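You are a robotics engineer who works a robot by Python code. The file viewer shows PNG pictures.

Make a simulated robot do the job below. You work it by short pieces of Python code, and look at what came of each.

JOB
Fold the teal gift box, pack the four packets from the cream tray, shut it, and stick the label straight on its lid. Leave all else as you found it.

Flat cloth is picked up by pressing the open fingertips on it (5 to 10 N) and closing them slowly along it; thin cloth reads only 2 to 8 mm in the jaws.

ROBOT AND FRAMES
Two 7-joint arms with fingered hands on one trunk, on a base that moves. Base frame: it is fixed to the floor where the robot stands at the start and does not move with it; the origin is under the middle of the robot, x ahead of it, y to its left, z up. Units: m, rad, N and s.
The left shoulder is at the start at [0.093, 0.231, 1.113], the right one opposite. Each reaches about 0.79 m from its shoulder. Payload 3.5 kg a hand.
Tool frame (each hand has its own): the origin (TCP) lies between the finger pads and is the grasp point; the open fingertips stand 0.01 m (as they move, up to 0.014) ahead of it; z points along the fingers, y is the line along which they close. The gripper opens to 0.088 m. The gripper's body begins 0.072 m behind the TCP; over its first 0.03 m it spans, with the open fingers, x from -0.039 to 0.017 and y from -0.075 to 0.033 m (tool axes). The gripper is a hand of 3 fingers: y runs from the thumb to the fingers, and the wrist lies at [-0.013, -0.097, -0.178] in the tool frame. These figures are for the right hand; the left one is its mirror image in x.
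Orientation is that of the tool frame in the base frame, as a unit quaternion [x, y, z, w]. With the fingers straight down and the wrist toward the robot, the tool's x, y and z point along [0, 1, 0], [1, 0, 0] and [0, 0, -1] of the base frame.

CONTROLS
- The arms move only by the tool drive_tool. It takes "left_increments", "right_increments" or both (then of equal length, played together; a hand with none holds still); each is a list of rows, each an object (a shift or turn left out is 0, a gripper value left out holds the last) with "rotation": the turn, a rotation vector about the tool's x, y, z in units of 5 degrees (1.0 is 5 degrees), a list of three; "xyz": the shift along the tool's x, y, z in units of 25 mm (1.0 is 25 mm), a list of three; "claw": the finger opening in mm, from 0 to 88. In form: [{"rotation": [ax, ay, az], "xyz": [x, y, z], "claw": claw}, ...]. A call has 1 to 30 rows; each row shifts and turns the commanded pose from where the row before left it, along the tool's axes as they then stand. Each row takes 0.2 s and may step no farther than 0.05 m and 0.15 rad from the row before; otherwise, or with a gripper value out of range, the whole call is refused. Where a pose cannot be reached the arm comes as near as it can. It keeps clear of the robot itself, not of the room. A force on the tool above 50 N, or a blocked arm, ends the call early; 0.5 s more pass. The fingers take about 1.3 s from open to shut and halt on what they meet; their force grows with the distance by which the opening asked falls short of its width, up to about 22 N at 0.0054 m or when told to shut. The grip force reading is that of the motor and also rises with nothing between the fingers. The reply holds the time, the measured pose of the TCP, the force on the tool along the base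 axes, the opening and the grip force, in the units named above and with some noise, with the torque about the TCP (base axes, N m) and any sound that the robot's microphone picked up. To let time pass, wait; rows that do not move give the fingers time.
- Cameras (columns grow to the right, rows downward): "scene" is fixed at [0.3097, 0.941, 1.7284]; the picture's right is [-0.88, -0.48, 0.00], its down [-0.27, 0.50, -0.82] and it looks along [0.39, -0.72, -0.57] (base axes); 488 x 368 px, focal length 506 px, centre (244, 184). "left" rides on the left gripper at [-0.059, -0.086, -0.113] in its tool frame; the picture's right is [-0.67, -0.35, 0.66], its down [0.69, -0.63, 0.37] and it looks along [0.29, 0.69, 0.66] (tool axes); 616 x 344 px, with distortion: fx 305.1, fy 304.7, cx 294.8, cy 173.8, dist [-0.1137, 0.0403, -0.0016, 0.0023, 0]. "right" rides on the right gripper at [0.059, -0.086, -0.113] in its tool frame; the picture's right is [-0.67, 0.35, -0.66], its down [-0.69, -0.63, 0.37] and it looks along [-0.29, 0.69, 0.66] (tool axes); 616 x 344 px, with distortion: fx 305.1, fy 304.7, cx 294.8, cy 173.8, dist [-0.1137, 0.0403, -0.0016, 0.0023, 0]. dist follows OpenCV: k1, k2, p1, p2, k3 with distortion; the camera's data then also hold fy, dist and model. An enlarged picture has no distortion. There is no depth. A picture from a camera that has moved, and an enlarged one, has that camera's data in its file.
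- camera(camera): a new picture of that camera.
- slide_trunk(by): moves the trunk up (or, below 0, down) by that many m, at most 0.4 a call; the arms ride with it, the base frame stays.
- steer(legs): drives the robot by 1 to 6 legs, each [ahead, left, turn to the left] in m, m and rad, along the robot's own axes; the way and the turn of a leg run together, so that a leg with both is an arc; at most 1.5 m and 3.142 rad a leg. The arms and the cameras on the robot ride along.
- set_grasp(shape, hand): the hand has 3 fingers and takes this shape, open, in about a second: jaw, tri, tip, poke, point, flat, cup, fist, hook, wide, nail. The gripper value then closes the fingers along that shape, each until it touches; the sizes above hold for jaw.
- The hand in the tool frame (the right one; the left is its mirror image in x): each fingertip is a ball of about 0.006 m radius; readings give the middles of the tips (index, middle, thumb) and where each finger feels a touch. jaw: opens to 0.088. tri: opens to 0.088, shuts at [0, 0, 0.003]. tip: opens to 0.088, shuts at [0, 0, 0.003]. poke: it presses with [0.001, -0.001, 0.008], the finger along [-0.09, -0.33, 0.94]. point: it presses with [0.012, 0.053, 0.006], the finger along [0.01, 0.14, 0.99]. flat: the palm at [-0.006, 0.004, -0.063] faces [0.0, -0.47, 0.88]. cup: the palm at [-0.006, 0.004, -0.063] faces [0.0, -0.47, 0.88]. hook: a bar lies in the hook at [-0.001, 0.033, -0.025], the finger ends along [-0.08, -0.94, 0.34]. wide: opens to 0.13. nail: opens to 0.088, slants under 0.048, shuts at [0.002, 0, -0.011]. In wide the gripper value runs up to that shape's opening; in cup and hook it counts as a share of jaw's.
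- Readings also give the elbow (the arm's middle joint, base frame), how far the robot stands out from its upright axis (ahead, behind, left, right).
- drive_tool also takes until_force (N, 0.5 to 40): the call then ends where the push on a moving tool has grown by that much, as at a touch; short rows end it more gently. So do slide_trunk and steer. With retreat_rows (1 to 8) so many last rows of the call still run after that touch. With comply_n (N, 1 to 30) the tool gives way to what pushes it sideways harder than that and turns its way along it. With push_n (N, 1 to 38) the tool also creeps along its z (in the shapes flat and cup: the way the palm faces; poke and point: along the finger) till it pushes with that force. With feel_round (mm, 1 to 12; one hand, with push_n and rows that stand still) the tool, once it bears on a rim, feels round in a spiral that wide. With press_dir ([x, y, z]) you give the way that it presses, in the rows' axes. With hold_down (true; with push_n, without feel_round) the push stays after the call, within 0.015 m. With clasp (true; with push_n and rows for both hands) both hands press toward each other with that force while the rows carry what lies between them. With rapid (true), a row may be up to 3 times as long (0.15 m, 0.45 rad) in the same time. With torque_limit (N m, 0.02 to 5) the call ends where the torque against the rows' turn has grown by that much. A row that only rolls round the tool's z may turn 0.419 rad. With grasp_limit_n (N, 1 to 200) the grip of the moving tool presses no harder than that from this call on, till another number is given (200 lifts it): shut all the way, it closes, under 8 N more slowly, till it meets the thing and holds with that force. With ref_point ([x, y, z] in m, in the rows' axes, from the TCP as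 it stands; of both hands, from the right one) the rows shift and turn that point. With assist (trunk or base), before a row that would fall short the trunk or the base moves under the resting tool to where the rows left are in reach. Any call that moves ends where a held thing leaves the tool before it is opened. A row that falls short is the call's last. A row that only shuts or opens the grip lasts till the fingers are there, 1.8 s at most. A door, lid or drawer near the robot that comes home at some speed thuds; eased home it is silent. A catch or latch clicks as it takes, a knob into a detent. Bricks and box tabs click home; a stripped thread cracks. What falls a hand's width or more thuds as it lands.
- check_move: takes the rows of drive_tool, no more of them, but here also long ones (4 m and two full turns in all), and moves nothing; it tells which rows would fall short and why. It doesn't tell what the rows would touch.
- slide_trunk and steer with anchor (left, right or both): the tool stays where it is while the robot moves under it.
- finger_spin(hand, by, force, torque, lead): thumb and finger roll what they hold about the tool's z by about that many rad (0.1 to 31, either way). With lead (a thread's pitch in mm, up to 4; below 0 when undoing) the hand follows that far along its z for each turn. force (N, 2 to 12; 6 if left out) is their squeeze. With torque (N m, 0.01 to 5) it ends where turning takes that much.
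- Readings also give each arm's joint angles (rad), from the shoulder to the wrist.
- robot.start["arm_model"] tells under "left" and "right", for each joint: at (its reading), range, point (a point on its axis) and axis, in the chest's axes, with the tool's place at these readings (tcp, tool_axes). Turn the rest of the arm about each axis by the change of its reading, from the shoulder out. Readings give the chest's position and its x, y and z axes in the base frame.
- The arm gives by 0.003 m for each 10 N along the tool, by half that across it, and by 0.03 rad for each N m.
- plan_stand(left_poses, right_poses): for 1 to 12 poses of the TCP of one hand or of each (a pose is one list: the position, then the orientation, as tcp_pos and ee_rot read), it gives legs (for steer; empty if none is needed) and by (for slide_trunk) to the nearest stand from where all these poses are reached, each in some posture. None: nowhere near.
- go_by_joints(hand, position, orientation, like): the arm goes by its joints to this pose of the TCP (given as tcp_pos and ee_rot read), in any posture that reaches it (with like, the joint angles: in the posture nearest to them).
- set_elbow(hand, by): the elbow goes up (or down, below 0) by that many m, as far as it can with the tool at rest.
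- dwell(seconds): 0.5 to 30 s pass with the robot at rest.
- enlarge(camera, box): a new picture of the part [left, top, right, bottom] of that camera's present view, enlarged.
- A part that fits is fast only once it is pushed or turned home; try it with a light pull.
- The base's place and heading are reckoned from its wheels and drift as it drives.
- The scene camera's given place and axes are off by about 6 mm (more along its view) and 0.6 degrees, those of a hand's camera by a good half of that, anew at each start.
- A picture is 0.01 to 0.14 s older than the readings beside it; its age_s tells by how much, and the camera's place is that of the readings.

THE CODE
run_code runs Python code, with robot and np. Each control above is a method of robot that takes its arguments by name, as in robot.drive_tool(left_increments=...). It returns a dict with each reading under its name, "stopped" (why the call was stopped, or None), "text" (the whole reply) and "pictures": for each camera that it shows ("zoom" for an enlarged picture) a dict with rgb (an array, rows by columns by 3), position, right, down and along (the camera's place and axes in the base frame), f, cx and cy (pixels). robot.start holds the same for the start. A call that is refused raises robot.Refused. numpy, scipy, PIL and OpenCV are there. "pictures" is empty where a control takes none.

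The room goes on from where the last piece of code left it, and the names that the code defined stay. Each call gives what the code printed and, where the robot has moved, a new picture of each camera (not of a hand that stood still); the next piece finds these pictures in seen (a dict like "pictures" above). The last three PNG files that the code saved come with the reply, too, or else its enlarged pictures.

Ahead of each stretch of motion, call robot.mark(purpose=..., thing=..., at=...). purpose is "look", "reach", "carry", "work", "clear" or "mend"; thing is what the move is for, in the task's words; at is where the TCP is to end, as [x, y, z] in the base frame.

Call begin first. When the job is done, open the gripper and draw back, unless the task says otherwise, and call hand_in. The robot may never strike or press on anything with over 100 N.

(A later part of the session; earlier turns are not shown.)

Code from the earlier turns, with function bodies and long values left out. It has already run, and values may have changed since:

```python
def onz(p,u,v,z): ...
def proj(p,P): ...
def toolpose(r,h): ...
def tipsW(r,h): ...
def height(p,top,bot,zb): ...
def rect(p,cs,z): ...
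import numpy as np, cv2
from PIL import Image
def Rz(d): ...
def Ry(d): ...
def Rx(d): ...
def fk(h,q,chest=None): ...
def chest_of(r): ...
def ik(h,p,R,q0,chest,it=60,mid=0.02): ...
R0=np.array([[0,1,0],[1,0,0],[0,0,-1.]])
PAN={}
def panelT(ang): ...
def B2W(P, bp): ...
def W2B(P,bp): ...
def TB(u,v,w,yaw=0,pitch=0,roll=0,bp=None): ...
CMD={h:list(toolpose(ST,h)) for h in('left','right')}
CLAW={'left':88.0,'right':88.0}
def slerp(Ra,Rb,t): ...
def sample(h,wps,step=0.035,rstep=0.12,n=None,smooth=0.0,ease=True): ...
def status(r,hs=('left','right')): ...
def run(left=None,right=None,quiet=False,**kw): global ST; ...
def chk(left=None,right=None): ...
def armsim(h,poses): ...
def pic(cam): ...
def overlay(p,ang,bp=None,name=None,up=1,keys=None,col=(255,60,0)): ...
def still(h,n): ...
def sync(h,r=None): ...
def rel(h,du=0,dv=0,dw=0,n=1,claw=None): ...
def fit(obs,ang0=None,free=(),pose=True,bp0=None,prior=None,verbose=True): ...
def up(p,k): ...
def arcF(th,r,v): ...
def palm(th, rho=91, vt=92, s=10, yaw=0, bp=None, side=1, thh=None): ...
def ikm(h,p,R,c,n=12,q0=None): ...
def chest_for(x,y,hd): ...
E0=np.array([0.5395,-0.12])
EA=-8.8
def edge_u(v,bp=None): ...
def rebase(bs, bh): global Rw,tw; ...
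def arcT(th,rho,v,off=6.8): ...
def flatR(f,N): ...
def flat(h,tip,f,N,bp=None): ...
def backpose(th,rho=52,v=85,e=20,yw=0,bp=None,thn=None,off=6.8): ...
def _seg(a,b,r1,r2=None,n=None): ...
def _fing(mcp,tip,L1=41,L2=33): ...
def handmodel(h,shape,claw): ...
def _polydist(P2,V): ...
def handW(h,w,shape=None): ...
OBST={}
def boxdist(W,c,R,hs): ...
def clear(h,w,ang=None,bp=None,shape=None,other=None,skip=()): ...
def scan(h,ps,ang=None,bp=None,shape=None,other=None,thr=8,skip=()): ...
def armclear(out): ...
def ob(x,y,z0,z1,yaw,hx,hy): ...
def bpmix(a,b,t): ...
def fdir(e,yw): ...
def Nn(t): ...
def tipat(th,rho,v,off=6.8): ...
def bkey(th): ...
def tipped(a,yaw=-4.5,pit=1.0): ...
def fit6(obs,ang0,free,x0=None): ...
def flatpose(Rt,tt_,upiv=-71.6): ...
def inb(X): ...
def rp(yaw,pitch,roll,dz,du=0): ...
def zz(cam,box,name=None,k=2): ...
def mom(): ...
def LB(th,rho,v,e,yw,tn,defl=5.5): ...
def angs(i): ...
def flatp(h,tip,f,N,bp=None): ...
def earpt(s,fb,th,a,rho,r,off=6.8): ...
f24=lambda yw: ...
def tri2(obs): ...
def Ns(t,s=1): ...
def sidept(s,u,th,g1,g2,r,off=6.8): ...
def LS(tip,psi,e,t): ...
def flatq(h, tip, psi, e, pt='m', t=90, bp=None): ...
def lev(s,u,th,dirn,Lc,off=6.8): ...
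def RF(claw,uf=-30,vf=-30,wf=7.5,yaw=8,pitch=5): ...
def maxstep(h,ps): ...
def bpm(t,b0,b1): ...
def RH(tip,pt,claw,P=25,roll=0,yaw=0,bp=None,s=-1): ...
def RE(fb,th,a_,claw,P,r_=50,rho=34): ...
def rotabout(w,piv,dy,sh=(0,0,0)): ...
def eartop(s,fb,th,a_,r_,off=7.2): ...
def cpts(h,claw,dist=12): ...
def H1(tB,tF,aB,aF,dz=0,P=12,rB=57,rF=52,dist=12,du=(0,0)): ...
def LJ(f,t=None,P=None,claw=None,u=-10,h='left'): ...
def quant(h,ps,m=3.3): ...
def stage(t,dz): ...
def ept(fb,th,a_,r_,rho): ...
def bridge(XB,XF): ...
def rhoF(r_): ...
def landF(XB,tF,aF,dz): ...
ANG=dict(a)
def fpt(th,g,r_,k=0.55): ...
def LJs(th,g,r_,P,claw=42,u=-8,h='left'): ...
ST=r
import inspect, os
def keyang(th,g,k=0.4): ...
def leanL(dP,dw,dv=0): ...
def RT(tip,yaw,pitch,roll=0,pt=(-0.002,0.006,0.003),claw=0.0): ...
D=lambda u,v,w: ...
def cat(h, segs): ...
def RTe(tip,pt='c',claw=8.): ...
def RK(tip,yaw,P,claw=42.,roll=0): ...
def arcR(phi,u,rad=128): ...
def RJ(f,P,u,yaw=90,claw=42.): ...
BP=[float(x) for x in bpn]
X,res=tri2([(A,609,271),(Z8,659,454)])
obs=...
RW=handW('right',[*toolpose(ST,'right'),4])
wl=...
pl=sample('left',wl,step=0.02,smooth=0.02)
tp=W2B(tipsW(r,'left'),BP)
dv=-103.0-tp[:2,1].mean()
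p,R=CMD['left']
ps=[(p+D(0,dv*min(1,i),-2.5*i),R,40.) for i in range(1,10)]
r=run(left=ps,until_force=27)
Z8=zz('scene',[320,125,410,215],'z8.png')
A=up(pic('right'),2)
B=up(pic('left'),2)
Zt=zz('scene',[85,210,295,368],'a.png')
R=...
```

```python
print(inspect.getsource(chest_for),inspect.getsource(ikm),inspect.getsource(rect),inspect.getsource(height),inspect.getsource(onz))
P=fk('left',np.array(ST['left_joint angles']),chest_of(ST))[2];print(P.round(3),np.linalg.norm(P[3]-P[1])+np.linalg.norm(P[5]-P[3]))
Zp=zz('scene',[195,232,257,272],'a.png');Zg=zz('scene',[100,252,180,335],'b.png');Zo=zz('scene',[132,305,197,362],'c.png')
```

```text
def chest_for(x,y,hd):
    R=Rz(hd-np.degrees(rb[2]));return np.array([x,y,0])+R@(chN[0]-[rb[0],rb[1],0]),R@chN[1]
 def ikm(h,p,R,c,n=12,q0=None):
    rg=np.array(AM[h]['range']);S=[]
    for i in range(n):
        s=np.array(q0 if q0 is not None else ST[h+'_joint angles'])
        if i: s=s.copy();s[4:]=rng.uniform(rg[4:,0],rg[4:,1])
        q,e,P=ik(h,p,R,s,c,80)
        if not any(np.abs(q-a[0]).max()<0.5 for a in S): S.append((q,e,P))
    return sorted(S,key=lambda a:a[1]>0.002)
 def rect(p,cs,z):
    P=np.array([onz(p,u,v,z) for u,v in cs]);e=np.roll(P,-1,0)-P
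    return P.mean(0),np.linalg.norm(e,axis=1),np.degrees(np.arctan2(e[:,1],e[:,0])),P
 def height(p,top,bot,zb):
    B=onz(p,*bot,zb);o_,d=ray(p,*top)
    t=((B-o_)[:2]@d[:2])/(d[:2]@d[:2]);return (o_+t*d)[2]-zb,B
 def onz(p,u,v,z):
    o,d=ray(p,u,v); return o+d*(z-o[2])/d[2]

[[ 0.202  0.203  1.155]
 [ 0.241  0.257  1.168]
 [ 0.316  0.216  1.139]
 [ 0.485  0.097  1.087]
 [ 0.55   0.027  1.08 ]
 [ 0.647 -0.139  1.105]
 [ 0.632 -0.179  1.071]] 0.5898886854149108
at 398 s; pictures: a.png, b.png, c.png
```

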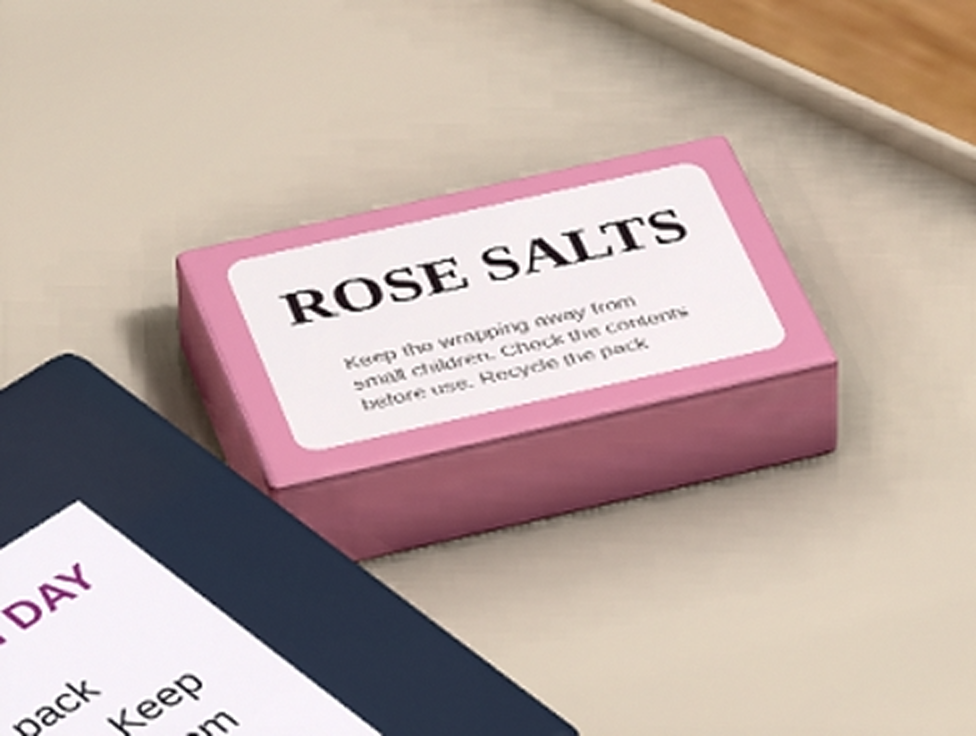

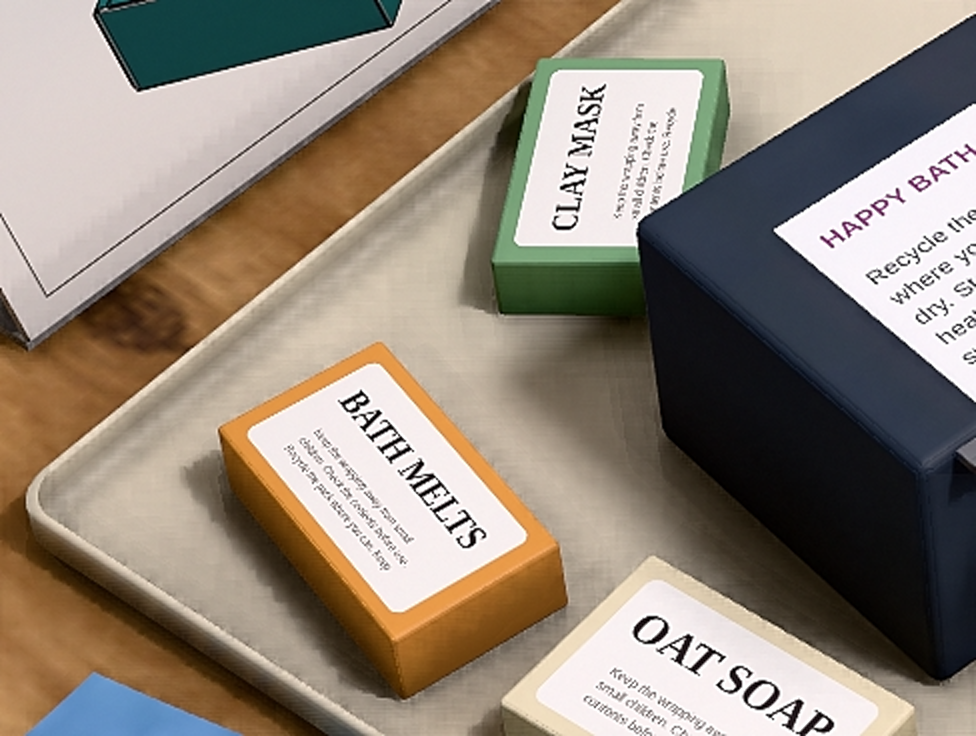

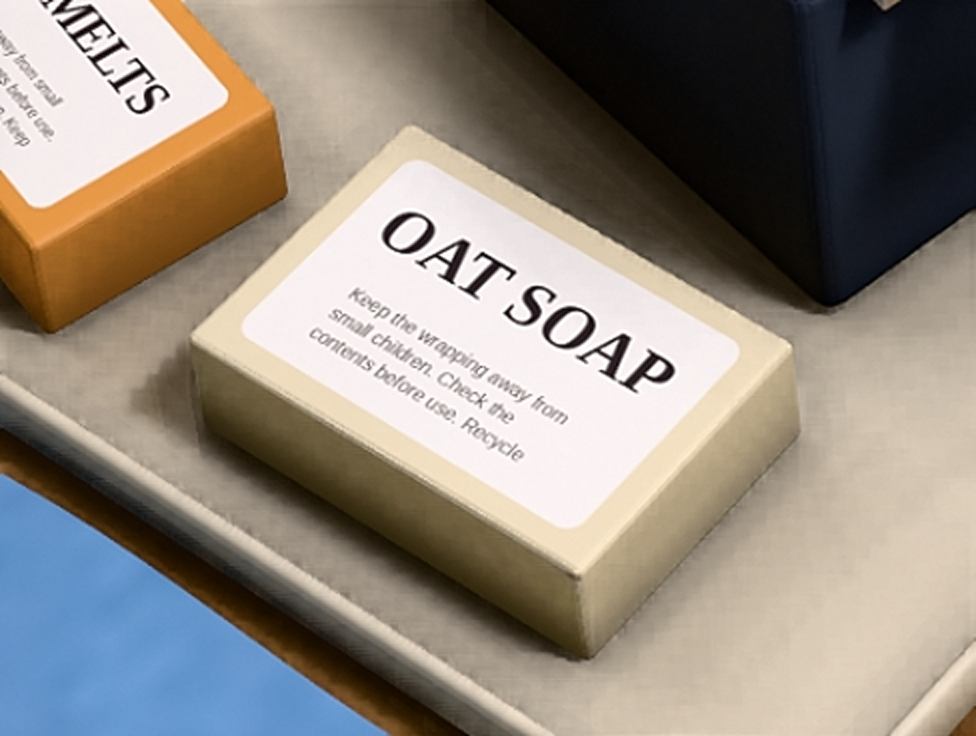

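```python
zt=0.883
PK={}
for nm,p,cs,top,bot in [('pink',Zp,[(176,256),(726,135),(838,361),(272,490)],(838,361),(836,451)),
 ('oat',Zo,[(410,123),(794,342),(580,578),(190,337)],(580,578),(590,660)),
 ('orange',Zg,[(381,341),(560,542),(394,643),(218,428)],(394,643),(406,698)),
 ('green',Zg,[(537,58),(726,59),(688,262),(492,262)],(492,262),(499,314))]:
    h_,Bt=height(p,top,bot,zt);c,L,a,Pp=rect(p,cs,zt+h_)
    i=int(np.argmax(L[:2]));ax=np.mean([(a[i]+90)%180-90,(a[i+2]+90)%180-90])
    PK[nm]=dict(c=c[:2],h=h_,L=(L[i]+L[i+2])/2,W=(L[1-i]+L[3-i])/2,ax=ax);print(nm,c.round(4),'h %.4f'%h_,L.round(4),a.round(1),'ax %.1f'%ax)
    OBST[nm]=ob(c[0],c[1],zt,zt+h_,ax,PK[nm]['L']/2,PK[nm]['W']/2)
h_,Bt=height(Zt,(488,440),(493,551),zt);print('disp h',h_)
c,L,a,Pp=rect(Zt,[(334,316),(529,191),(686,309),(488,443)],zt+h_);print(c,L,a,Pp.round(3))
c2,L2,a2,Pp2=rect(Zt,[(406,316),(530,236),(701,368),(571,460)],zt+h_+0.001);print('label',c2,L2,a2,Pp2.round(3))
print('tray rim',[onz(Zt,*q,zt+0.010).round(3) for q in [(543,20),(968,208),(10,463),(490,736)]])
print('card foot',onz(Zt,14,375,0.88).round(3),onz(Zt,527,0,0.88).round(3))
```

```text
pink [0.7752 0.1479 0.9016] h 0.0186 [0.0901 0.0554 0.0898 0.0553] [-133.2  136.5   46.7  -43.2] ax 46.8
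oat [0.7616 0.4249 0.9027] h 0.0197 [0.0792 0.0523 0.08   0.0514] [174.7  85.4  -5.9 -95.4] ax -5.6
orange [0.8673 0.408  0.9025] h 0.0195 [0.0839 0.045  0.0853 0.0445] [ 158.6   69.8  -21.8 -112.1] ax -21.6
green [0.8871 0.292  0.9016] h 0.0186 [0.0505 0.0744 0.0496 0.0747] [-152.2  117.9   28.2  -61.4] ax -61.7
disp h 0.07210501629410426
[0.7607 0.3093 0.9551] [0.118  0.1111 0.1157 0.1077] [-106.361   162.5288   71.9434  -16.2942] [[0.83  0.35  0.955]
 [0.796 0.237 0.955]
 [0.69  0.27  0.955]
 [0.726 0.38  0.955]]
label [0.7336 0.3178 0.9561] [0.0744 0.1177 0.0761 0.1166] [-106.8789  162.417    72.2742  -18.4395] [[0.8   0.335 0.956]
 [0.779 0.264 0.956]
 [0.666 0.3   0.956]
 [0.689 0.372 0.956]]
tray rim [array([0.906, 0.054, 0.893]), array([0.628, 0.083, 0.893]), array([0.947, 0.449, 0.893]), array([0.673, 0.466, 0.893])]
card foot [0.994 0.399 0.88 ] [0.934 0.029 0.88 ]
at 398 s; pictures: none, as the robot has not moved
```

```python
chN=chest_of(ST);rb=list(ST['robot x, y, heading'])
def G(c,z,yaw,pitch=0,roll=0,claw=None): return (np.array([c[0],c[1],z]),Rz(yaw)@R0@Rx(pitch)@Ry(roll),claw)
def reach(h,w,ch,q0):
    q=np.array(q0,float);p0,Ra=fk(h,q,ch)[:2]
    for t in np.linspace(0,1,7)[1:]:
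        q,e,P=ik(h,p0+(w[0]-p0)*t,slerp(Ra,w[1],t),q,ch,25,mid=0.005)
    return e,q,P
q0=np.array(ST['left_joint angles'])
print('roll sign: z for roll +15 at yaw -90',G((0,0),0,-90,0,15)[1][:,2].round(2))
for base in [(0.105,0.055,-17.0),(0.16,0.06,-17),(0.17,0.06,-9),(0.19,0.04,-9)]:
    ch=chest_for(*base);print(base,'edge dist %.3f'%((E0-np.array(base[:2]))@Rz(EA)[:2,0]))
    for nm,yaw in (('pink',-43.2),('oat',-95.6),('orange',-111.6),('green',28.3)):
        o=[]
        for pit,rol in ((0,0),(0,15),(0,-15),(0,25),(0,-25)):
            e,q,P=reach('left',G(PK[nm]['c'],0.895,yaw,pit,rol),ch,q0);o.append('%d:%.3f q4 %.1f'%(rol,e,q[3]))
        print('  ',nm,o)
```

```text
roll sign: z for roll +15 at yaw -90 [ 0.26  0.   -0.97]
(0.105, 0.055, -17.0) edge dist 0.456
   pink ['0:0.000 q4 1.4', '15:0.000 q4 1.6', '-15:0.000 q4 1.2', '25:0.000 q4 1.6', '-25:0.000 q4 1.0']
   oat ['0:0.020 q4 0.1', '15:0.000 q4 0.7', '-15:0.056 q4 0.1', '25:0.000 q4 0.9', '-25:0.098 q4 0.1']
   orange ['0:0.114 q4 0.4', '15:0.082 q4 0.1', '-15:0.159 q4 0.4', '25:0.068 q4 0.4', '-25:0.185 q4 0.1']
   green ['0:0.000 q4 0.8', '15:0.000 q4 0.4', '-15:0.000 q4 1.0', '25:0.014 q4 0.1', '-25:0.000 q4 1.0']
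(0.16, 0.06, -17) edge dist 0.403
   pink ['0:0.000 q4 1.7', '15:0.000 q4 1.8', '-15:0.000 q4 1.5', '25:0.000 q4 1.9', '-25:0.000 q4 1.4']
   oat ['0:0.000 q4 0.8', '15:0.000 q4 1.1', '-15:0.009 q4 0.1', '25:0.000 q4 1.3', '-25:0.085 q4 0.4']
   orange ['0:0.072 q4 0.4', '15:0.042 q4 0.4', '-15:0.093 q4 0.2', '25:0.026 q4 0.1', '-25:0.119 q4 0.2']
   green ['0:0.000 q4 1.2', '15:0.000 q4 1.1', '-15:0.000 q4 1.4', '25:0.000 q4 0.9', '-25:0.000 q4 1.4']
(0.17, 0.06, -9) edge dist 0.393
   pink ['0:0.000 q4 1.6', '15:0.000 q4 1.7', '-15:0.000 q4 1.4', '25:0.000 q4 1.8', '-25:0.000 q4 1.3']
   oat ['0:0.000 q4 0.7', '15:0.000 q4 1.1', '-15:0.019 q4 0.4', '25:0.000 q4 1.2', '-25:0.063 q4 0.2']
   orange ['0:0.075 q4 0.4', '15:0.048 q4 0.4', '-15:0.127 q4 0.4', '25:0.034 q4 0.4', '-25:0.157 q4 0.4']
   green ['0:0.000 q4 1.1', '15:0.000 q4 0.9', '-15:0.000 q4 1.2', '25:0.000 q4 0.7', '-25:0.000 q4 1.3']
(0.19, 0.04, -9) edge dist 0.370
   pink ['0:0.000 q4 1.7', '15:0.000 q4 1.8', '-15:0.000 q4 1.5', '25:0.000 q4 1.9', '-25:0.000 q4 1.4']
   oat ['0:0.000 q4 0.8', '15:0.000 q4 1.1', '-15:0.009 q4 0.1', '25:0.000 q4 1.3', '-25:0.100 q4 0.3']
   orange ['0:0.071 q4 0.1', '15:0.037 q4 0.2', '-15:0.117 q4 0.4', '25:0.024 q4 0.5', '-25:0.146 q4 0.1']
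   green ['0:0.000 q4 1.2', '15:0.000 q4 1.1', '-15:0.000 q4 1.4', '25:0.000 q4 0.9', '-25:0.000 q4 1.4']
at 398 s; pictures: none, as the robot has not moved
```

```python
for nm,yaw in (('oat',-5.6),('orange',-21.6),('green',-61.7)):
    print(nm,[ '%d/%d: %.3f q4 %.1f'%((pit,rol)+(lambda e,q,P:(e,q[3]))(*reach('left',G(PK[nm]['c'],0.895,yaw,pit,rol),chN,q0))) for pit,rol in ((0,0),(0,12),(0,20),(-8,0))])
Z8=zz('scene',[320,125,410,215],'z8.png');A=up(pic('right'),2)
obs=[(Z8,'F',(-140,-106,0),676,461),(Z8,'sL',(-69,184.2,0),222,686),(A,'base',(-71.6,-109,0),416,386),(A,'F',(-140,-106,0),570,256),(A,'F',(-140,106,0),778,20)]
bpn,an=fit(obs,ANG,free=('F',))
BP0=[float(x) for x in bpn];BP1=[0.645,-0.12,-12.0,BP[3]]
sync('left');sync('right')
def carry(w,b0,b1):
    Q=Rz(b1[2]-b0[2]);return (np.array([b1[0],b1[1],0])+Q@(w[0]-[b0[0],b0[1],0]),Q@w[1],w[2] if len(w)>2 else None)
wR=carry((*CMD['right'],0.0),BP0,BP1)
pr=still('right',3)+sample('right',[wR],n=10)
p,R=CMD['left']
wl=[(p+np.array([0,0,0.045])+D(-5,8,0),R,40.),(B2W([-25,70,150],BP),slerp(R,G((0,0),0,-43.2)[1],0.4),55.),G((0.74,0.14),1.0,-43.2,claw=78.),G(PK['pink']['c'],0.955,-43.2,claw=78.)]
pl=quant('left',sample('left',wl,step=0.035,rstep=0.1,smooth=0.04));print(len(pl),len(pr),maxstep('left',pl))
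bpi=lambda i:[a+(b-a)*np.clip((i-2)/10,0,1) for a,b in zip(BP0,BP1)]
scan('left',pl,ANG,bp=bpi,thr=20,other=lambda i:handW('right',pr[min(i,len(pr)-1)]));armclear(armsim('left',pl));armclear(armsim('right',pr));chk(left=pl,right=pr)
```

```text
oat ['0/0: 0.000 q4 1.4', '0/12: 0.000 q4 1.5', '0/20: 0.000 q4 1.6', '-8/0: 0.000 q4 1.5']
orange ['0/0: 0.000 q4 0.5', '0/12: 0.000 q4 0.8', '0/20: 0.000 q4 1.0', '-8/0: 0.000 q4 0.7']
green ['0/0: 0.043 q4 0.1', '0/12: 0.007 q4 0.1', '0/20: 0.000 q4 0.6', '-8/0: 0.041 q4 0.4']
pose [  0.6076  -0.183  -24.137    0.8806] d [ 4.8 -2.  -2.6] ang {'F': 87.6, 'B': 84.6, 'eBL': 90.0, 'eFL': 90.0, 'oL': 90.0, 'sL': 72.0, 'iL': 108.0, 'lid': 0.9, 'eBR': 90.0, 'eFR': 90.0, 'oR': 90.0, 'sR': 76.0, 'iR': 104.0} res [-0.8 -0.2  0.3 -2.  -0.3 -0.7  0.3 -0.3 -0.9 -0.3]
17 13 (np.float64(0.033559866453528), np.float64(0.09588533272436556))
left near: index-other.palm 13@0, middle-iR 18@0, middle-sR 18@0, index-iR 19@0, index-sR 19@0
left max err 0.000 end q [ 1.   1.1 -0.7  1.5  1.6 -1.3  0.4] elbow [0.49 0.41 1.09] dryer 0.511
  arm clearance {}
right max err 0.000 end q [ 1.8  0.8 -1.9  1.3 -0.7  1.   1.4] elbow [ 0.34 -0.38  1.22] dryer 0.255
  arm clearance {}
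17 rows; every row is in reach
left fingertips at the last pose, as now bent (base frame): [[0.791, 0.129, 0.953], [0.797, 0.143, 0.956], [0.758, 0.167, 0.955]]
right fingertips at the last pose, as now bent (base frame): [[0.581, -0.207, 0.902], [0.596, -0.21, 0.902], [0.584, -0.224, 0.907]]
at 398 s; pictures: scene, z8.png
```

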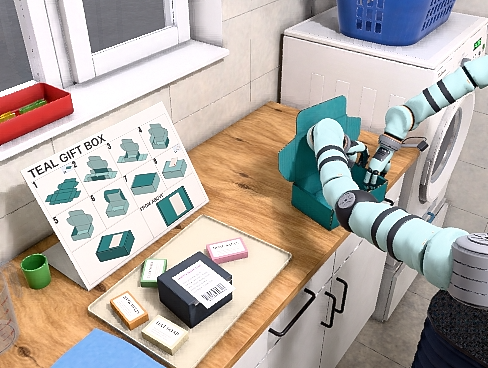

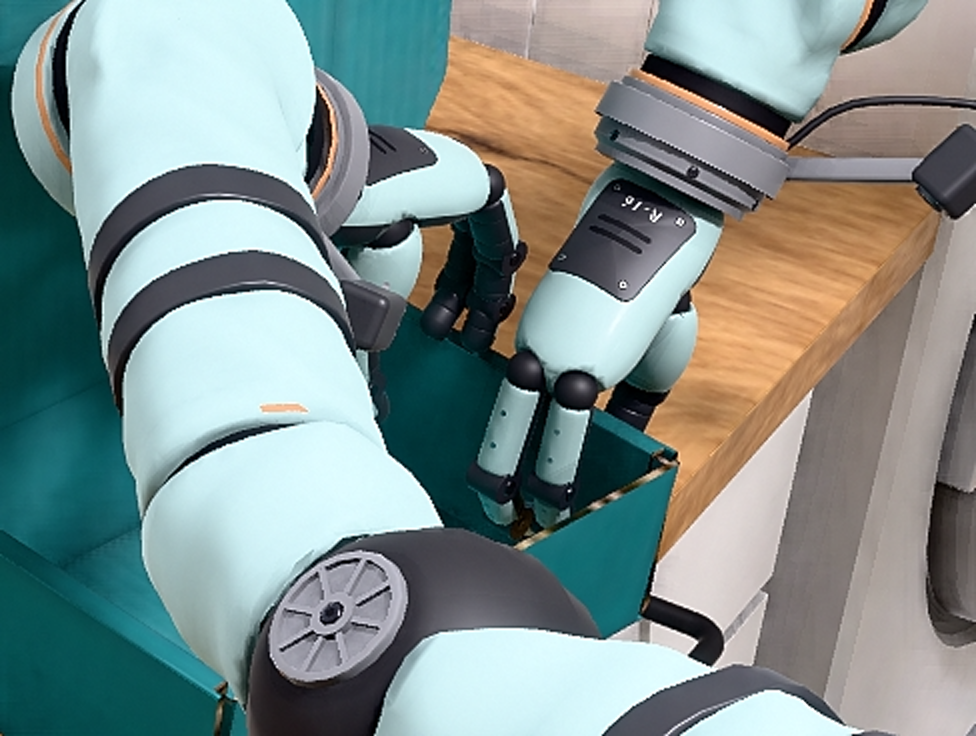

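```python
pr=still('right',3)+sample('right',[wR],n=9)+[(wR[0],wR[1],0.0),(wR[0],wR[1],30.),(wR[0],wR[1],30.)]
wpark=(*TB(-25,-215,150,55,-25,bp=BP1),30.)
sv=list(CMD['right']);CMD['right']=[wR[0],wR[1]];CLAW['right']=30.
pr+=sample('right',[(wR[0]+np.array([0,0,0.075]),wR[1],30.),wpark],n=9,smooth=0.02);CMD['right']=sv;CLAW['right']=0.
pl=quant('left',sample('left',wl,n=len(pr)-2,smooth=0.04))
print(maxstep('right',pr),maxstep('left',pl))
scan('right',pr[15:],ANG,bp=BP1,thr=8,skip=('counter',));armclear(armsim('right',pr))
scan('left',pl,ANG,bp=lambda i:[a+(b-a)*np.clip((i-2)/9,0,1) for a,b in zip(BP0,BP1)],thr=12,other=lambda i:handW('right',pr[i]))
robot.mark(purpose='carry',thing='teal gift box (fully onto the counter); left hand to the pink packet',at=wR[0].tolist())
r=run(left=pl,right=pr)
BP=list(BP1)
Z8=zz('scene',[270,120,390,230],'z8.png');overlay(Z8,ANG,BP,'z8.png');A=up(pic('right'),2);overlay(A,ANG,BP,'a.png');B=up(pic('left'),2)
def drawbox(p,names,name=None):
    im=p['rgb'].copy()
    for nm in names:
        c,R,hs=OBST[nm];V=np.array([c+R@(hs*[a,b,1]) for a,b in((1,1),(1,-1),(-1,-1),(-1,1))])
        V=np.vstack([np.linspace(a,b,6) for a,b in zip(V,np.roll(V,-1,0))]);d=V-p['position']
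        if ((d@p['along'])>0.45*np.linalg.norm(d,axis=1)).all(): cv2.polylines(im,[(proj(p,V)*16).astype(np.int32)],True,(255,0,0),1,cv2.LINE_AA,4)
    if name: Image.fromarray(im).save(name)
drawbox(B,list(PK)+['disp'],'b.png')
```

```text
(np.float64(0.037003120027701134), np.float64(0.12690787613422816)) (np.float64(0.024963687162476343), np.float64(0.07942689403933889))
right near: index-iR 7@0
right max err 0.000 end q [ 1.6  1.4 -1.6  1.6 -0.5  0.6  1.7] elbow [ 0.19 -0.48  1.23] dryer 0.182
  arm clearance {}
left near: none
  > left joints allow a turn about the tool's z of: [1.222, -1.92]
  > right joints allow a turn about the tool's z of: [3.142, -6.283]
L t403.5 tcp [ 43.2 371.2  75.4] dcmd [3.8 1.9 1. ] drot [ 1.2 -0.1  0.2] F [ 0.3 -0.5 -0.3] w 0.078 g 0.1 elb [0.5 0.4 1.1] q [ 1.   1.1 -0.7  1.5  1.6 -1.3  0.4]
   tips [[83.1, 349.7, 71.1], [87.8, 364.6, 71.1], [1.0, 389.4, 72.5]]
R t403.5 tcp [  27.4 -143.9  150.6] dcmd [-0.5  0.   0.6] drot [-0.1 -0.  -0.1] F [ 0.4  0.1 -0.4] w 0.0303 g 0.2 elb [ 0.19 -0.47  1.26] q [ 1.8  1.4 -2.   1.7 -0.1  0.6  1.4]
   tips [[31.2, -122.9, 157.0], [43.8, -130.7, 155.8], [19.3, -160.7, 139.9]]
at 404 s; pictures: scene, right, left, z8.png, a.png, b.png
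```

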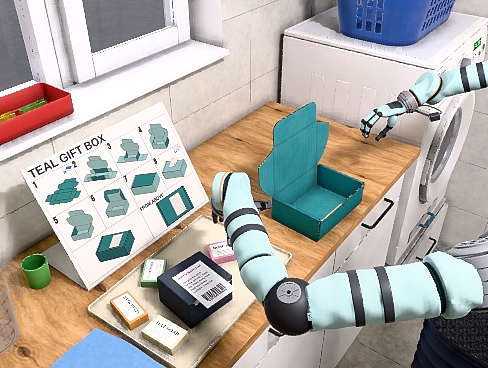

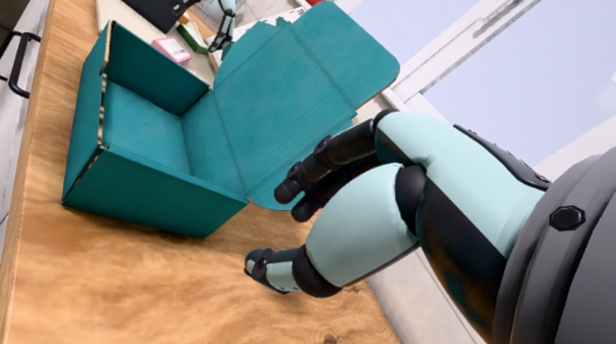

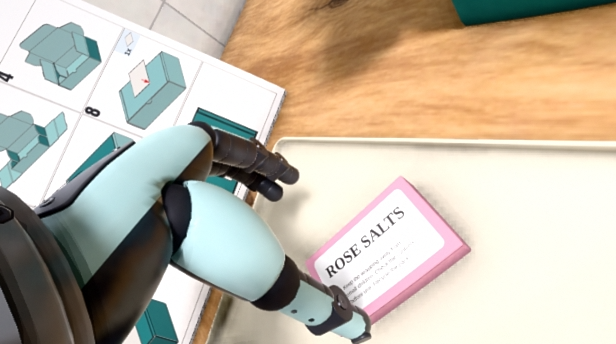

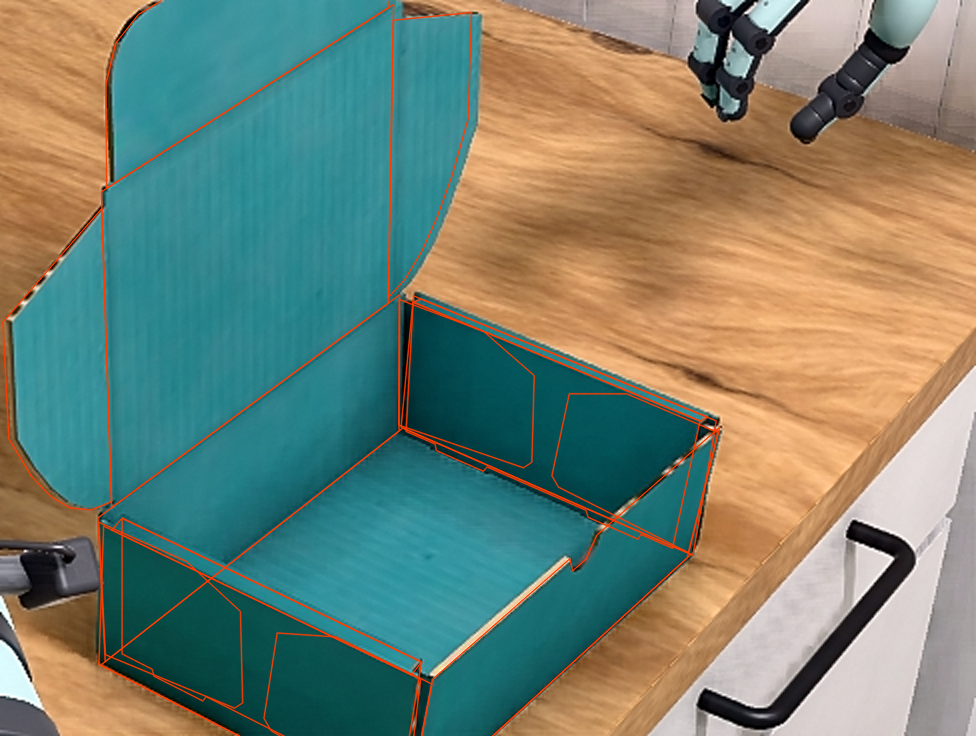

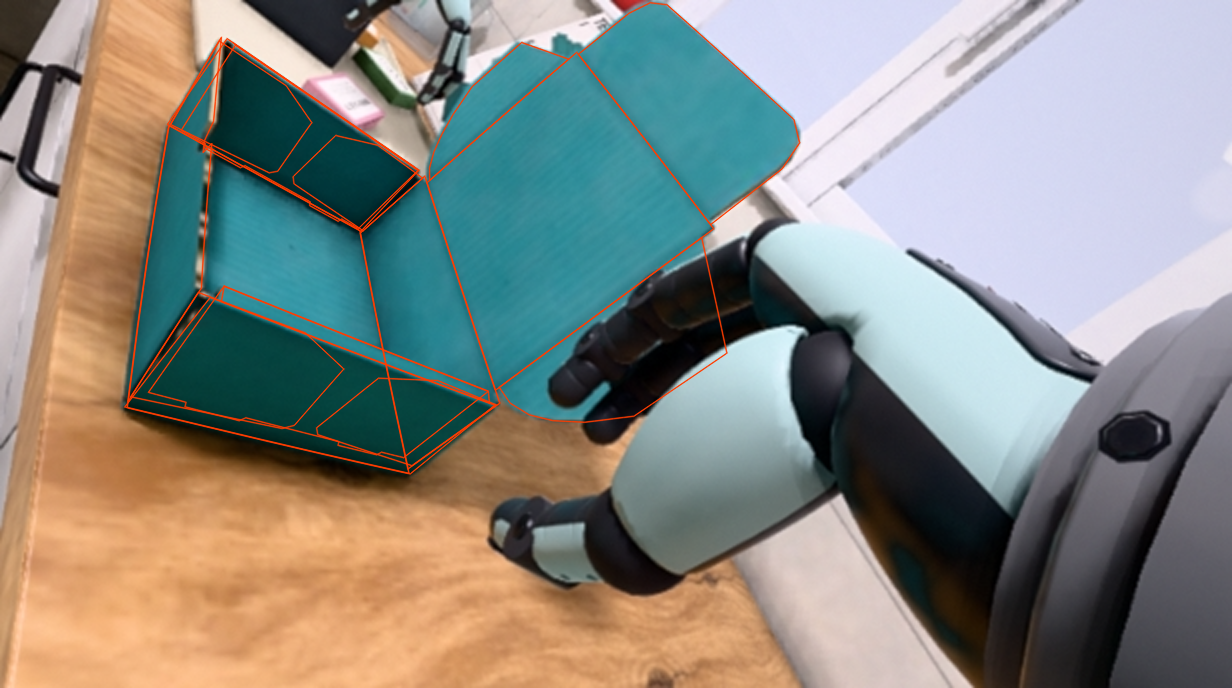

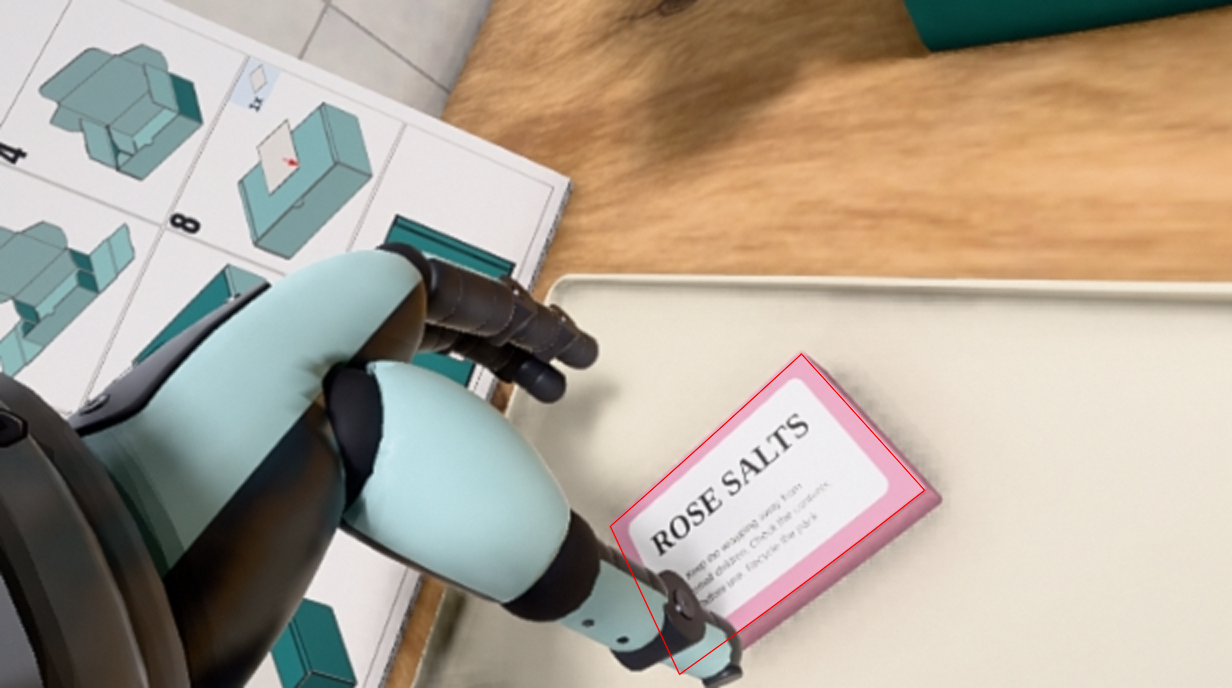

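```python
obs=[(Z8,'base',(-71.6,-109,0),696,552),(Z8,'F',(-140,-106,0),720,427),(Z8,'F',(-140,106,0),430,678),(Z8,'base',(71.6,109,0),100,663),(Z8,'lid',(253,-157,0),480,13),(Z8,'lid',(253,157,0),12,320),
(A,'base',(-71.6,-109,0),124,408),(A,'base',(71.6,-109,0),410,472),(A,'F',(-140,-106,0),197,292),(A,'F',(-140,106,0),221,40),(A,'lid',(280,-97.2,0),713,231),(B,'base',(71.6,109,0),929,50)]
bpn,an=fit(obs,ANG,free=('F','B','lid'))
BP=[float(x) for x in bpn];ANG.update({k:float(v) for k,v in an.items()})
sync('left');sync('right')
g=G(PK['pink']['c'],zt+0.0128,-43.2,claw=78.)
ps=sample('left',[g],step=0.018)
robot.mark(purpose='reach',thing='pink packet (rose salts)',at=g[0].tolist())
r=run(left=ps,quiet=True)
r=run(left=[(g[0],g[1],0.0)]*3,grasp_limit_n=10)
# plan the carry
yb=BP[2]
pl_=lambda u,v,w,yaw,claw=0.0,roll=0:(*TB(u,v,w,yaw,0,roll),claw)
wc=[(g[0]+[0,0,0.06],g[1],0.0),pl_(-10,120,125,-60),pl_(-2,-25,112,-88),pl_(2,-38,60,-90),pl_(2,-38,21,-90)]
pc=sample('left',wc,step=0.035,rstep=0.1,smooth=0.03);print(len(pc))
scan('left',[(w[0],w[1],55.) for w in pc],ANG,thr=22,other=handW('right',[*CMD['right'],30]),skip=('pink',));armclear(armsim('left',pc));chk(left=pc)
```

```text
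pose [  0.645   -0.1217 -12.43     0.8806] d [ 0.  -1.7 -0.4] ang {'F': 86.0, 'B': 92.0, 'eBL': 90.0, 'eFL': 90.0, 'oL': 90.0, 'sL': 72.0, 'iL': 108.0, 'lid': -9.5, 'eBR': 90.0, 'eFR': 90.0, 'oR': 90.0, 'sR': 76.0, 'iR': 104.0} res [-1.4  0.4  0.7 -0.3  0.5 -0.6  0.5 -0.8  0.5  0.2 -1.   0.4  0.5  0.4 -0.7  2.3  0.6 -0.9  0.8 -0.7  0.  -0.3  1.6  2. ]
  > left_mean force: [0.29, -0.17, 0.27]
  > left_touch: [[-0.0049, 0.0254, 0.0029], [0.0098, 0.0252, 0.0031], [-0.0003, -0.0295, 0.0027]]
  > right_mean force: [0.08, -0.05, -0.07]
  > left joints allow a turn about the tool's z of: [1.222, -1.92]
L t407.0 tcp [ 68.  291.8  15. ] dcmd [-1.1  0.4 -0.2] drot [ 0.1  0.  -0.5] F [-0.3 -0.2  1.1] w 0.0504 g 9.9 elb [0.49 0.41 1.07] q [ 0.9  1.  -0.7  1.4  1.5 -1.2  0.3]
   tips [[90.6, 272.2, 12.0], [99.2, 284.7, 11.7], [38.1, 310.3, 12.2]]
16
left near: middle-iR 7@14, middle-sR 8@14, index-iR 9@14, middle-eBR 10@15, index-sR 11@14, middle-base 11@15, middle-wL 11@4, index-base 12@15, middle-tray 12@0, thumb-base 12@15, index-tray 12@0, thumb-tray 13@0, middle-counter 13@15, index-eFR 13@15, middle-oR 13@14, index-counter 13@15, index-eBR 14@15, thumb-counter 14@15, index-wL 14@4, index-oR 16@14, middle-eFR 19@15
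left max err 0.000 end q [ 1.3  0.3 -0.8  1.   1.8 -1.4 -0.4] elbow [0.51 0.17 1.06] dryer 0.583
  arm clearance {}
16 rows; every row is in reach
left fingertips at the last pose, as now bent (base frame): [[0.624, -0.185, 0.899], [0.639, -0.19, 0.9], [0.643, -0.124, 0.9]]
at 407 s; pictures: scene, left
```

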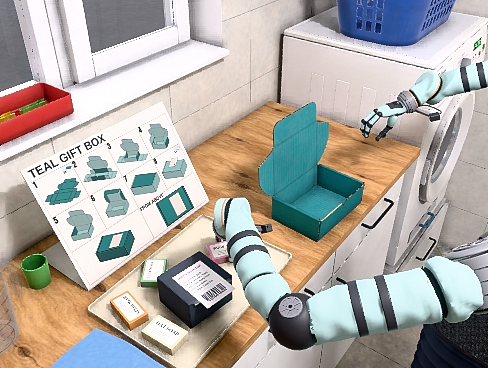

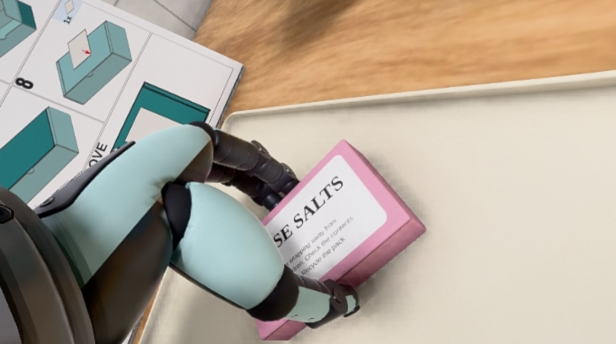

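```python
ANG.update(B=85.5,lid=-1.0)
def scanheld(ps,w0,nm,skip=(),thr=15):
    c,R,hs=OBST[nm];S=np.array([[a,b,z] for a in np.linspace(-1,1,9) for b in np.linspace(-1,1,7) for z in(-1,1) if abs(a)==1 or abs(b)==1])*hs
    Lp=(c+S@R.T-w0[0])@w0[1];worst={};T=panelT(ANG)
    for i,w in enumerate(ps):
        W=w[0]+Lp@w[1].T;Bq=W2B(W,BP);d={}
        for pn,(Rr,t) in T.items():
            L=(Bq-t)@Rr;d[pn]=(np.hypot(_polydist(L[:,:2],PAN[pn][3]),L[:,2])-0.8).min()
        for on,(c2,R2,h2) in OBST.items():
            if on!=nm: d[on]=boxdist(W,c2,R2,h2).min()*1000
        for k,v in d.items():
            if v<thr and k not in skip and(k not in worst or v<worst[k][0]): worst[k]=(round(v),i)
    print('held',nm,worst)
def moveobst(nm,w0,w1):
    c,R,hs=OBST[nm];Q=w1[1]@w0[1].T;OBST[nm]=(w1[0]+Q@(c-w0[0]),Q@R,hs)
wc=[(g[0]+[-0.005,0,0.06],g[1],0.0),pl_(-28,140,122,-62),pl_(-2,-20,112,-88),pl_(3,-35,62,-90),pl_(3,-35,20,-90)]
pc=sample('left',wc,step=0.033,rstep=0.1,smooth=0.028);print(len(pc))
scan('left',[(w[0],w[1],55.) for w in pc],ANG,thr=14,skip=('pink','tray','counter'));scanheld(pc,g,'pink',skip=('counter',))
robot.mark(purpose='carry',thing='pink packet (rose salts)',at=pl_(3,-35,13.5,-90)[0].tolist())
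r=run(left=pc)
if not r['stopped']:
    r=run(left=rel('left',dw=-9,n=3),until_force=2.5)
Z8=zz('scene',[270,120,390,230],'z8.png')
```

```text
16
left near: middle-iR 10@14, middle-base 10@15, index-base 11@15, thumb-base 11@15, middle-sR 11@14, index-iR 12@14, middle-eBR 13@15, index-sR 14@14
held pink {'tray': (7, 0), 'base': (6, 15)}
  > left_touch: [[-0.0048, 0.0246, 0.0026], [0.0089, 0.0247, 0.0025], [0.0007, -0.0308, 0.0027]]
  > left joints allow a turn about the tool's z of: [0.349, -2.618]
L t411.4 tcp [  0.6 -34.6  20.3] dcmd [-2.4  0.4  0.3] drot [ 0.1 -0.1 -0.4] F [ 0.8  1.  -1. ] w 0.0502 g 9.8 elb [0.52 0.18 1.07] q [ 1.3  0.3 -0.8  1.   1.9 -1.4 -0.4]
   tips [[-4.6, -64.0, 17.3], [9.5, -64.7, 16.9], [1.2, 0.5, 17.5]]
STOPPED: stopped in row 3 (left hand): the force on the tool changed by as much as was asked; the commanded pose now lies on the row's line, as far along as the tool got
  > left_touch: [[-0.0053, 0.0247, 0.0028], [0.0097, 0.0257, 0.0035], [-0.0015, -0.031, 0.0019]]
  > left joints allow a turn about the tool's z of: [0.349, -2.618]
  > stopped in row 3 (left hand): the force on the tool changed by as much as was asked; the commanded pose now lies on the row's line, as far along as the tool got
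L t412.7 tcp [  0.9 -35.3  16.3] dcmd [-2.1 -0.3  5.3] drot [ 0.1 -0.1 -0.5] F [-0.1 -0.2 -0.8] w 0.0496 g 10.2 elb [0.51 0.18 1.06] q [ 1.3  0.3 -0.8  1.   1.9 -1.4 -0.4]
   tips [[-4.4, -64.7, 13.3], [10.8, -64.2, 13.4], [-0.2, -1.3, 14.1]]
at 413 s; pictures: scene, left, z8.png
```

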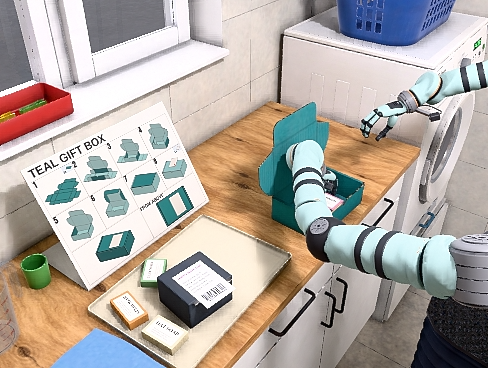

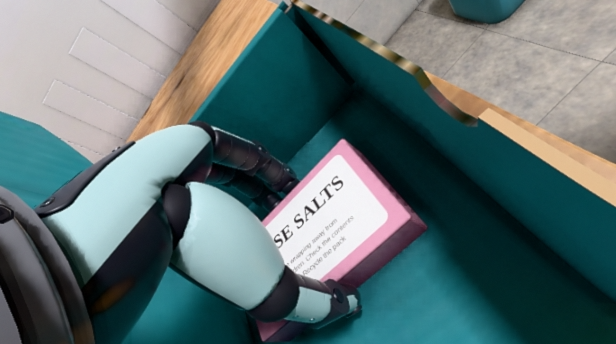

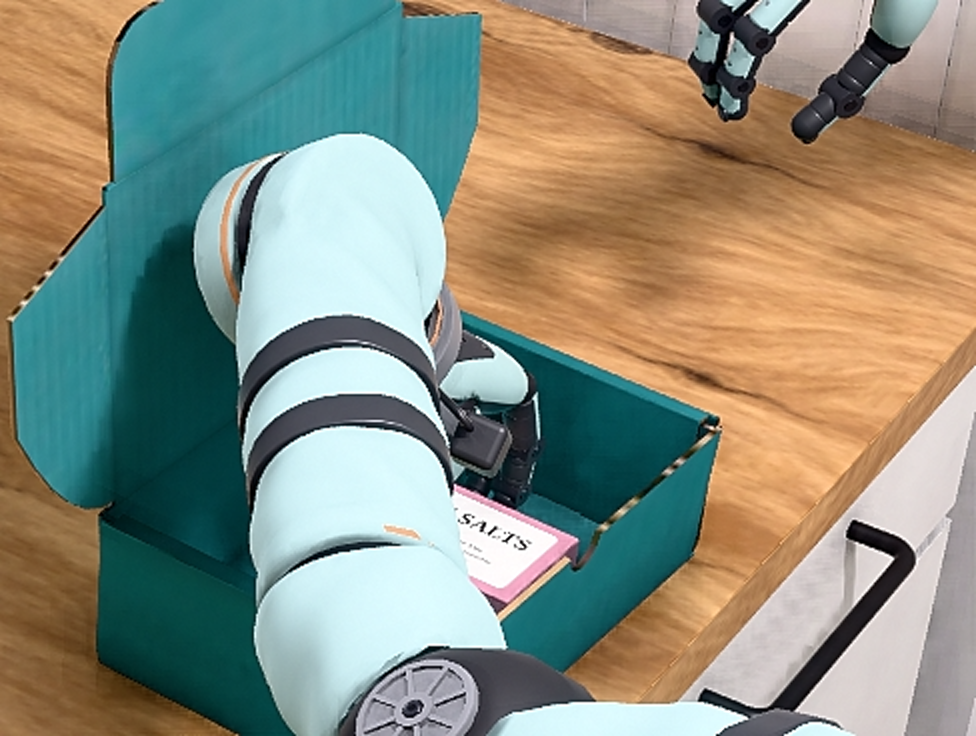

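```python
p,R=CMD['left'];moveobst('pink',g,(p-[0,0,0.0025],R))
ps=[(p-[0,0,0.0015],R,68.)]*2
CLAW['left']=68.;sv=list(CMD['left']);CMD['left']=[ps[-1][0],R]
g2=G(PK['oat']['c'],zt+0.0125,-5.6)
wo=[(p+[0,0,0.085],R,68.),pl_(-40,120,150,-55,76.),G((0.70,0.36),1.04,-12,claw=88.),G(PK['oat']['c']+[-0.005,0.003],0.975,-5.6,claw=88.)]
po=sample('left',wo,step=0.042,rstep=0.12,smooth=0.04);po=quant('left',po);CMD['left']=sv;CLAW['left']=0.
print(len(po),maxstep('left',ps+po));scan('left',ps+po,ANG,thr=22,skip=('pink','tray','counter','base'));armclear(armsim('left',ps+po))
robot.mark(purpose='clear',thing='pink packet (rose salts)',at=wo[0][0].tolist())
r=run(left=ps+po[:3],quiet=True)
robot.mark(purpose='reach',thing='oat soap packet',at=g2[0].tolist())
r=run(left=po[3:])
r=robot.set_grasp(shape='wide',hand='left');ST=r;CLAW['left']=130.;print(r['left_fingertips'],r['left_width']);status(r,('left',))
B=up(pic('left'),2);drawbox(B,['oat','orange','green','disp','label'],'b.png');Z8=zz('scene',[270,120,390,230],'z8.png');drawbox(Z8,['pink'],'z8.png')
```

```text
19 (np.float64(0.04166258715724085), np.float64(0.11903596330640219))
left near: middle-iR 7@0, middle-sR 7@2, index-iR 10@0, index-sR 10@2, middle-eBR 10@0, index-eFR 13@0, middle-oR 13@0, index-oR 16@0, index-eBR 17@0, middle-eFR 18@0
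left max err 0.000 end q [ 0.6  1.7 -0.6  1.5  1.7 -0.9  0.6] elbow [0.39 0.52 1.19] dryer 0.585
  arm clearance {}
  > left joints allow a turn about the tool's z of: [1.396, -1.745]
L t418.7 tcp [-11.6 559.7  92.7] dcmd [-2.2 -1.  -1.7] drot [-0.2 -0.1  0.3] F [-0.2  0.2  0.3] w 0.0833 g 0.1 elb [0.38 0.52 1.2 ] q [ 0.6  1.7 -0.7  1.5  1.7 -0.9  0.6]
   tips [[38.2, 559.6, 90.7], [36.7, 574.4, 89.7], [-61.9, 553.5, 91.5]]
[[-0.0048, 0.0701, -0.0094], [0.0093, 0.069, -0.0099], [0.0011, -0.0699, -0.0126]] 0.1253
L t419.6 tcp [-11.1 559.7  92.8] dcmd [-1.7 -0.9 -1.6] drot [-0.2 -0.1  0.3] F [-0.7 -0.5  0.2] w 0.1253 g 0.1 elb [0.38 0.52 1.2 ] q [ 0.6  1.7 -0.7  1.5  1.7 -0.9  0.6]
   tips [[59.1, 563.7, 102.3], [56.2, 577.6, 102.7], [-80.6, 552.1, 105.2]]
at 420 s; pictures: scene, left, b.png, z8.png
```

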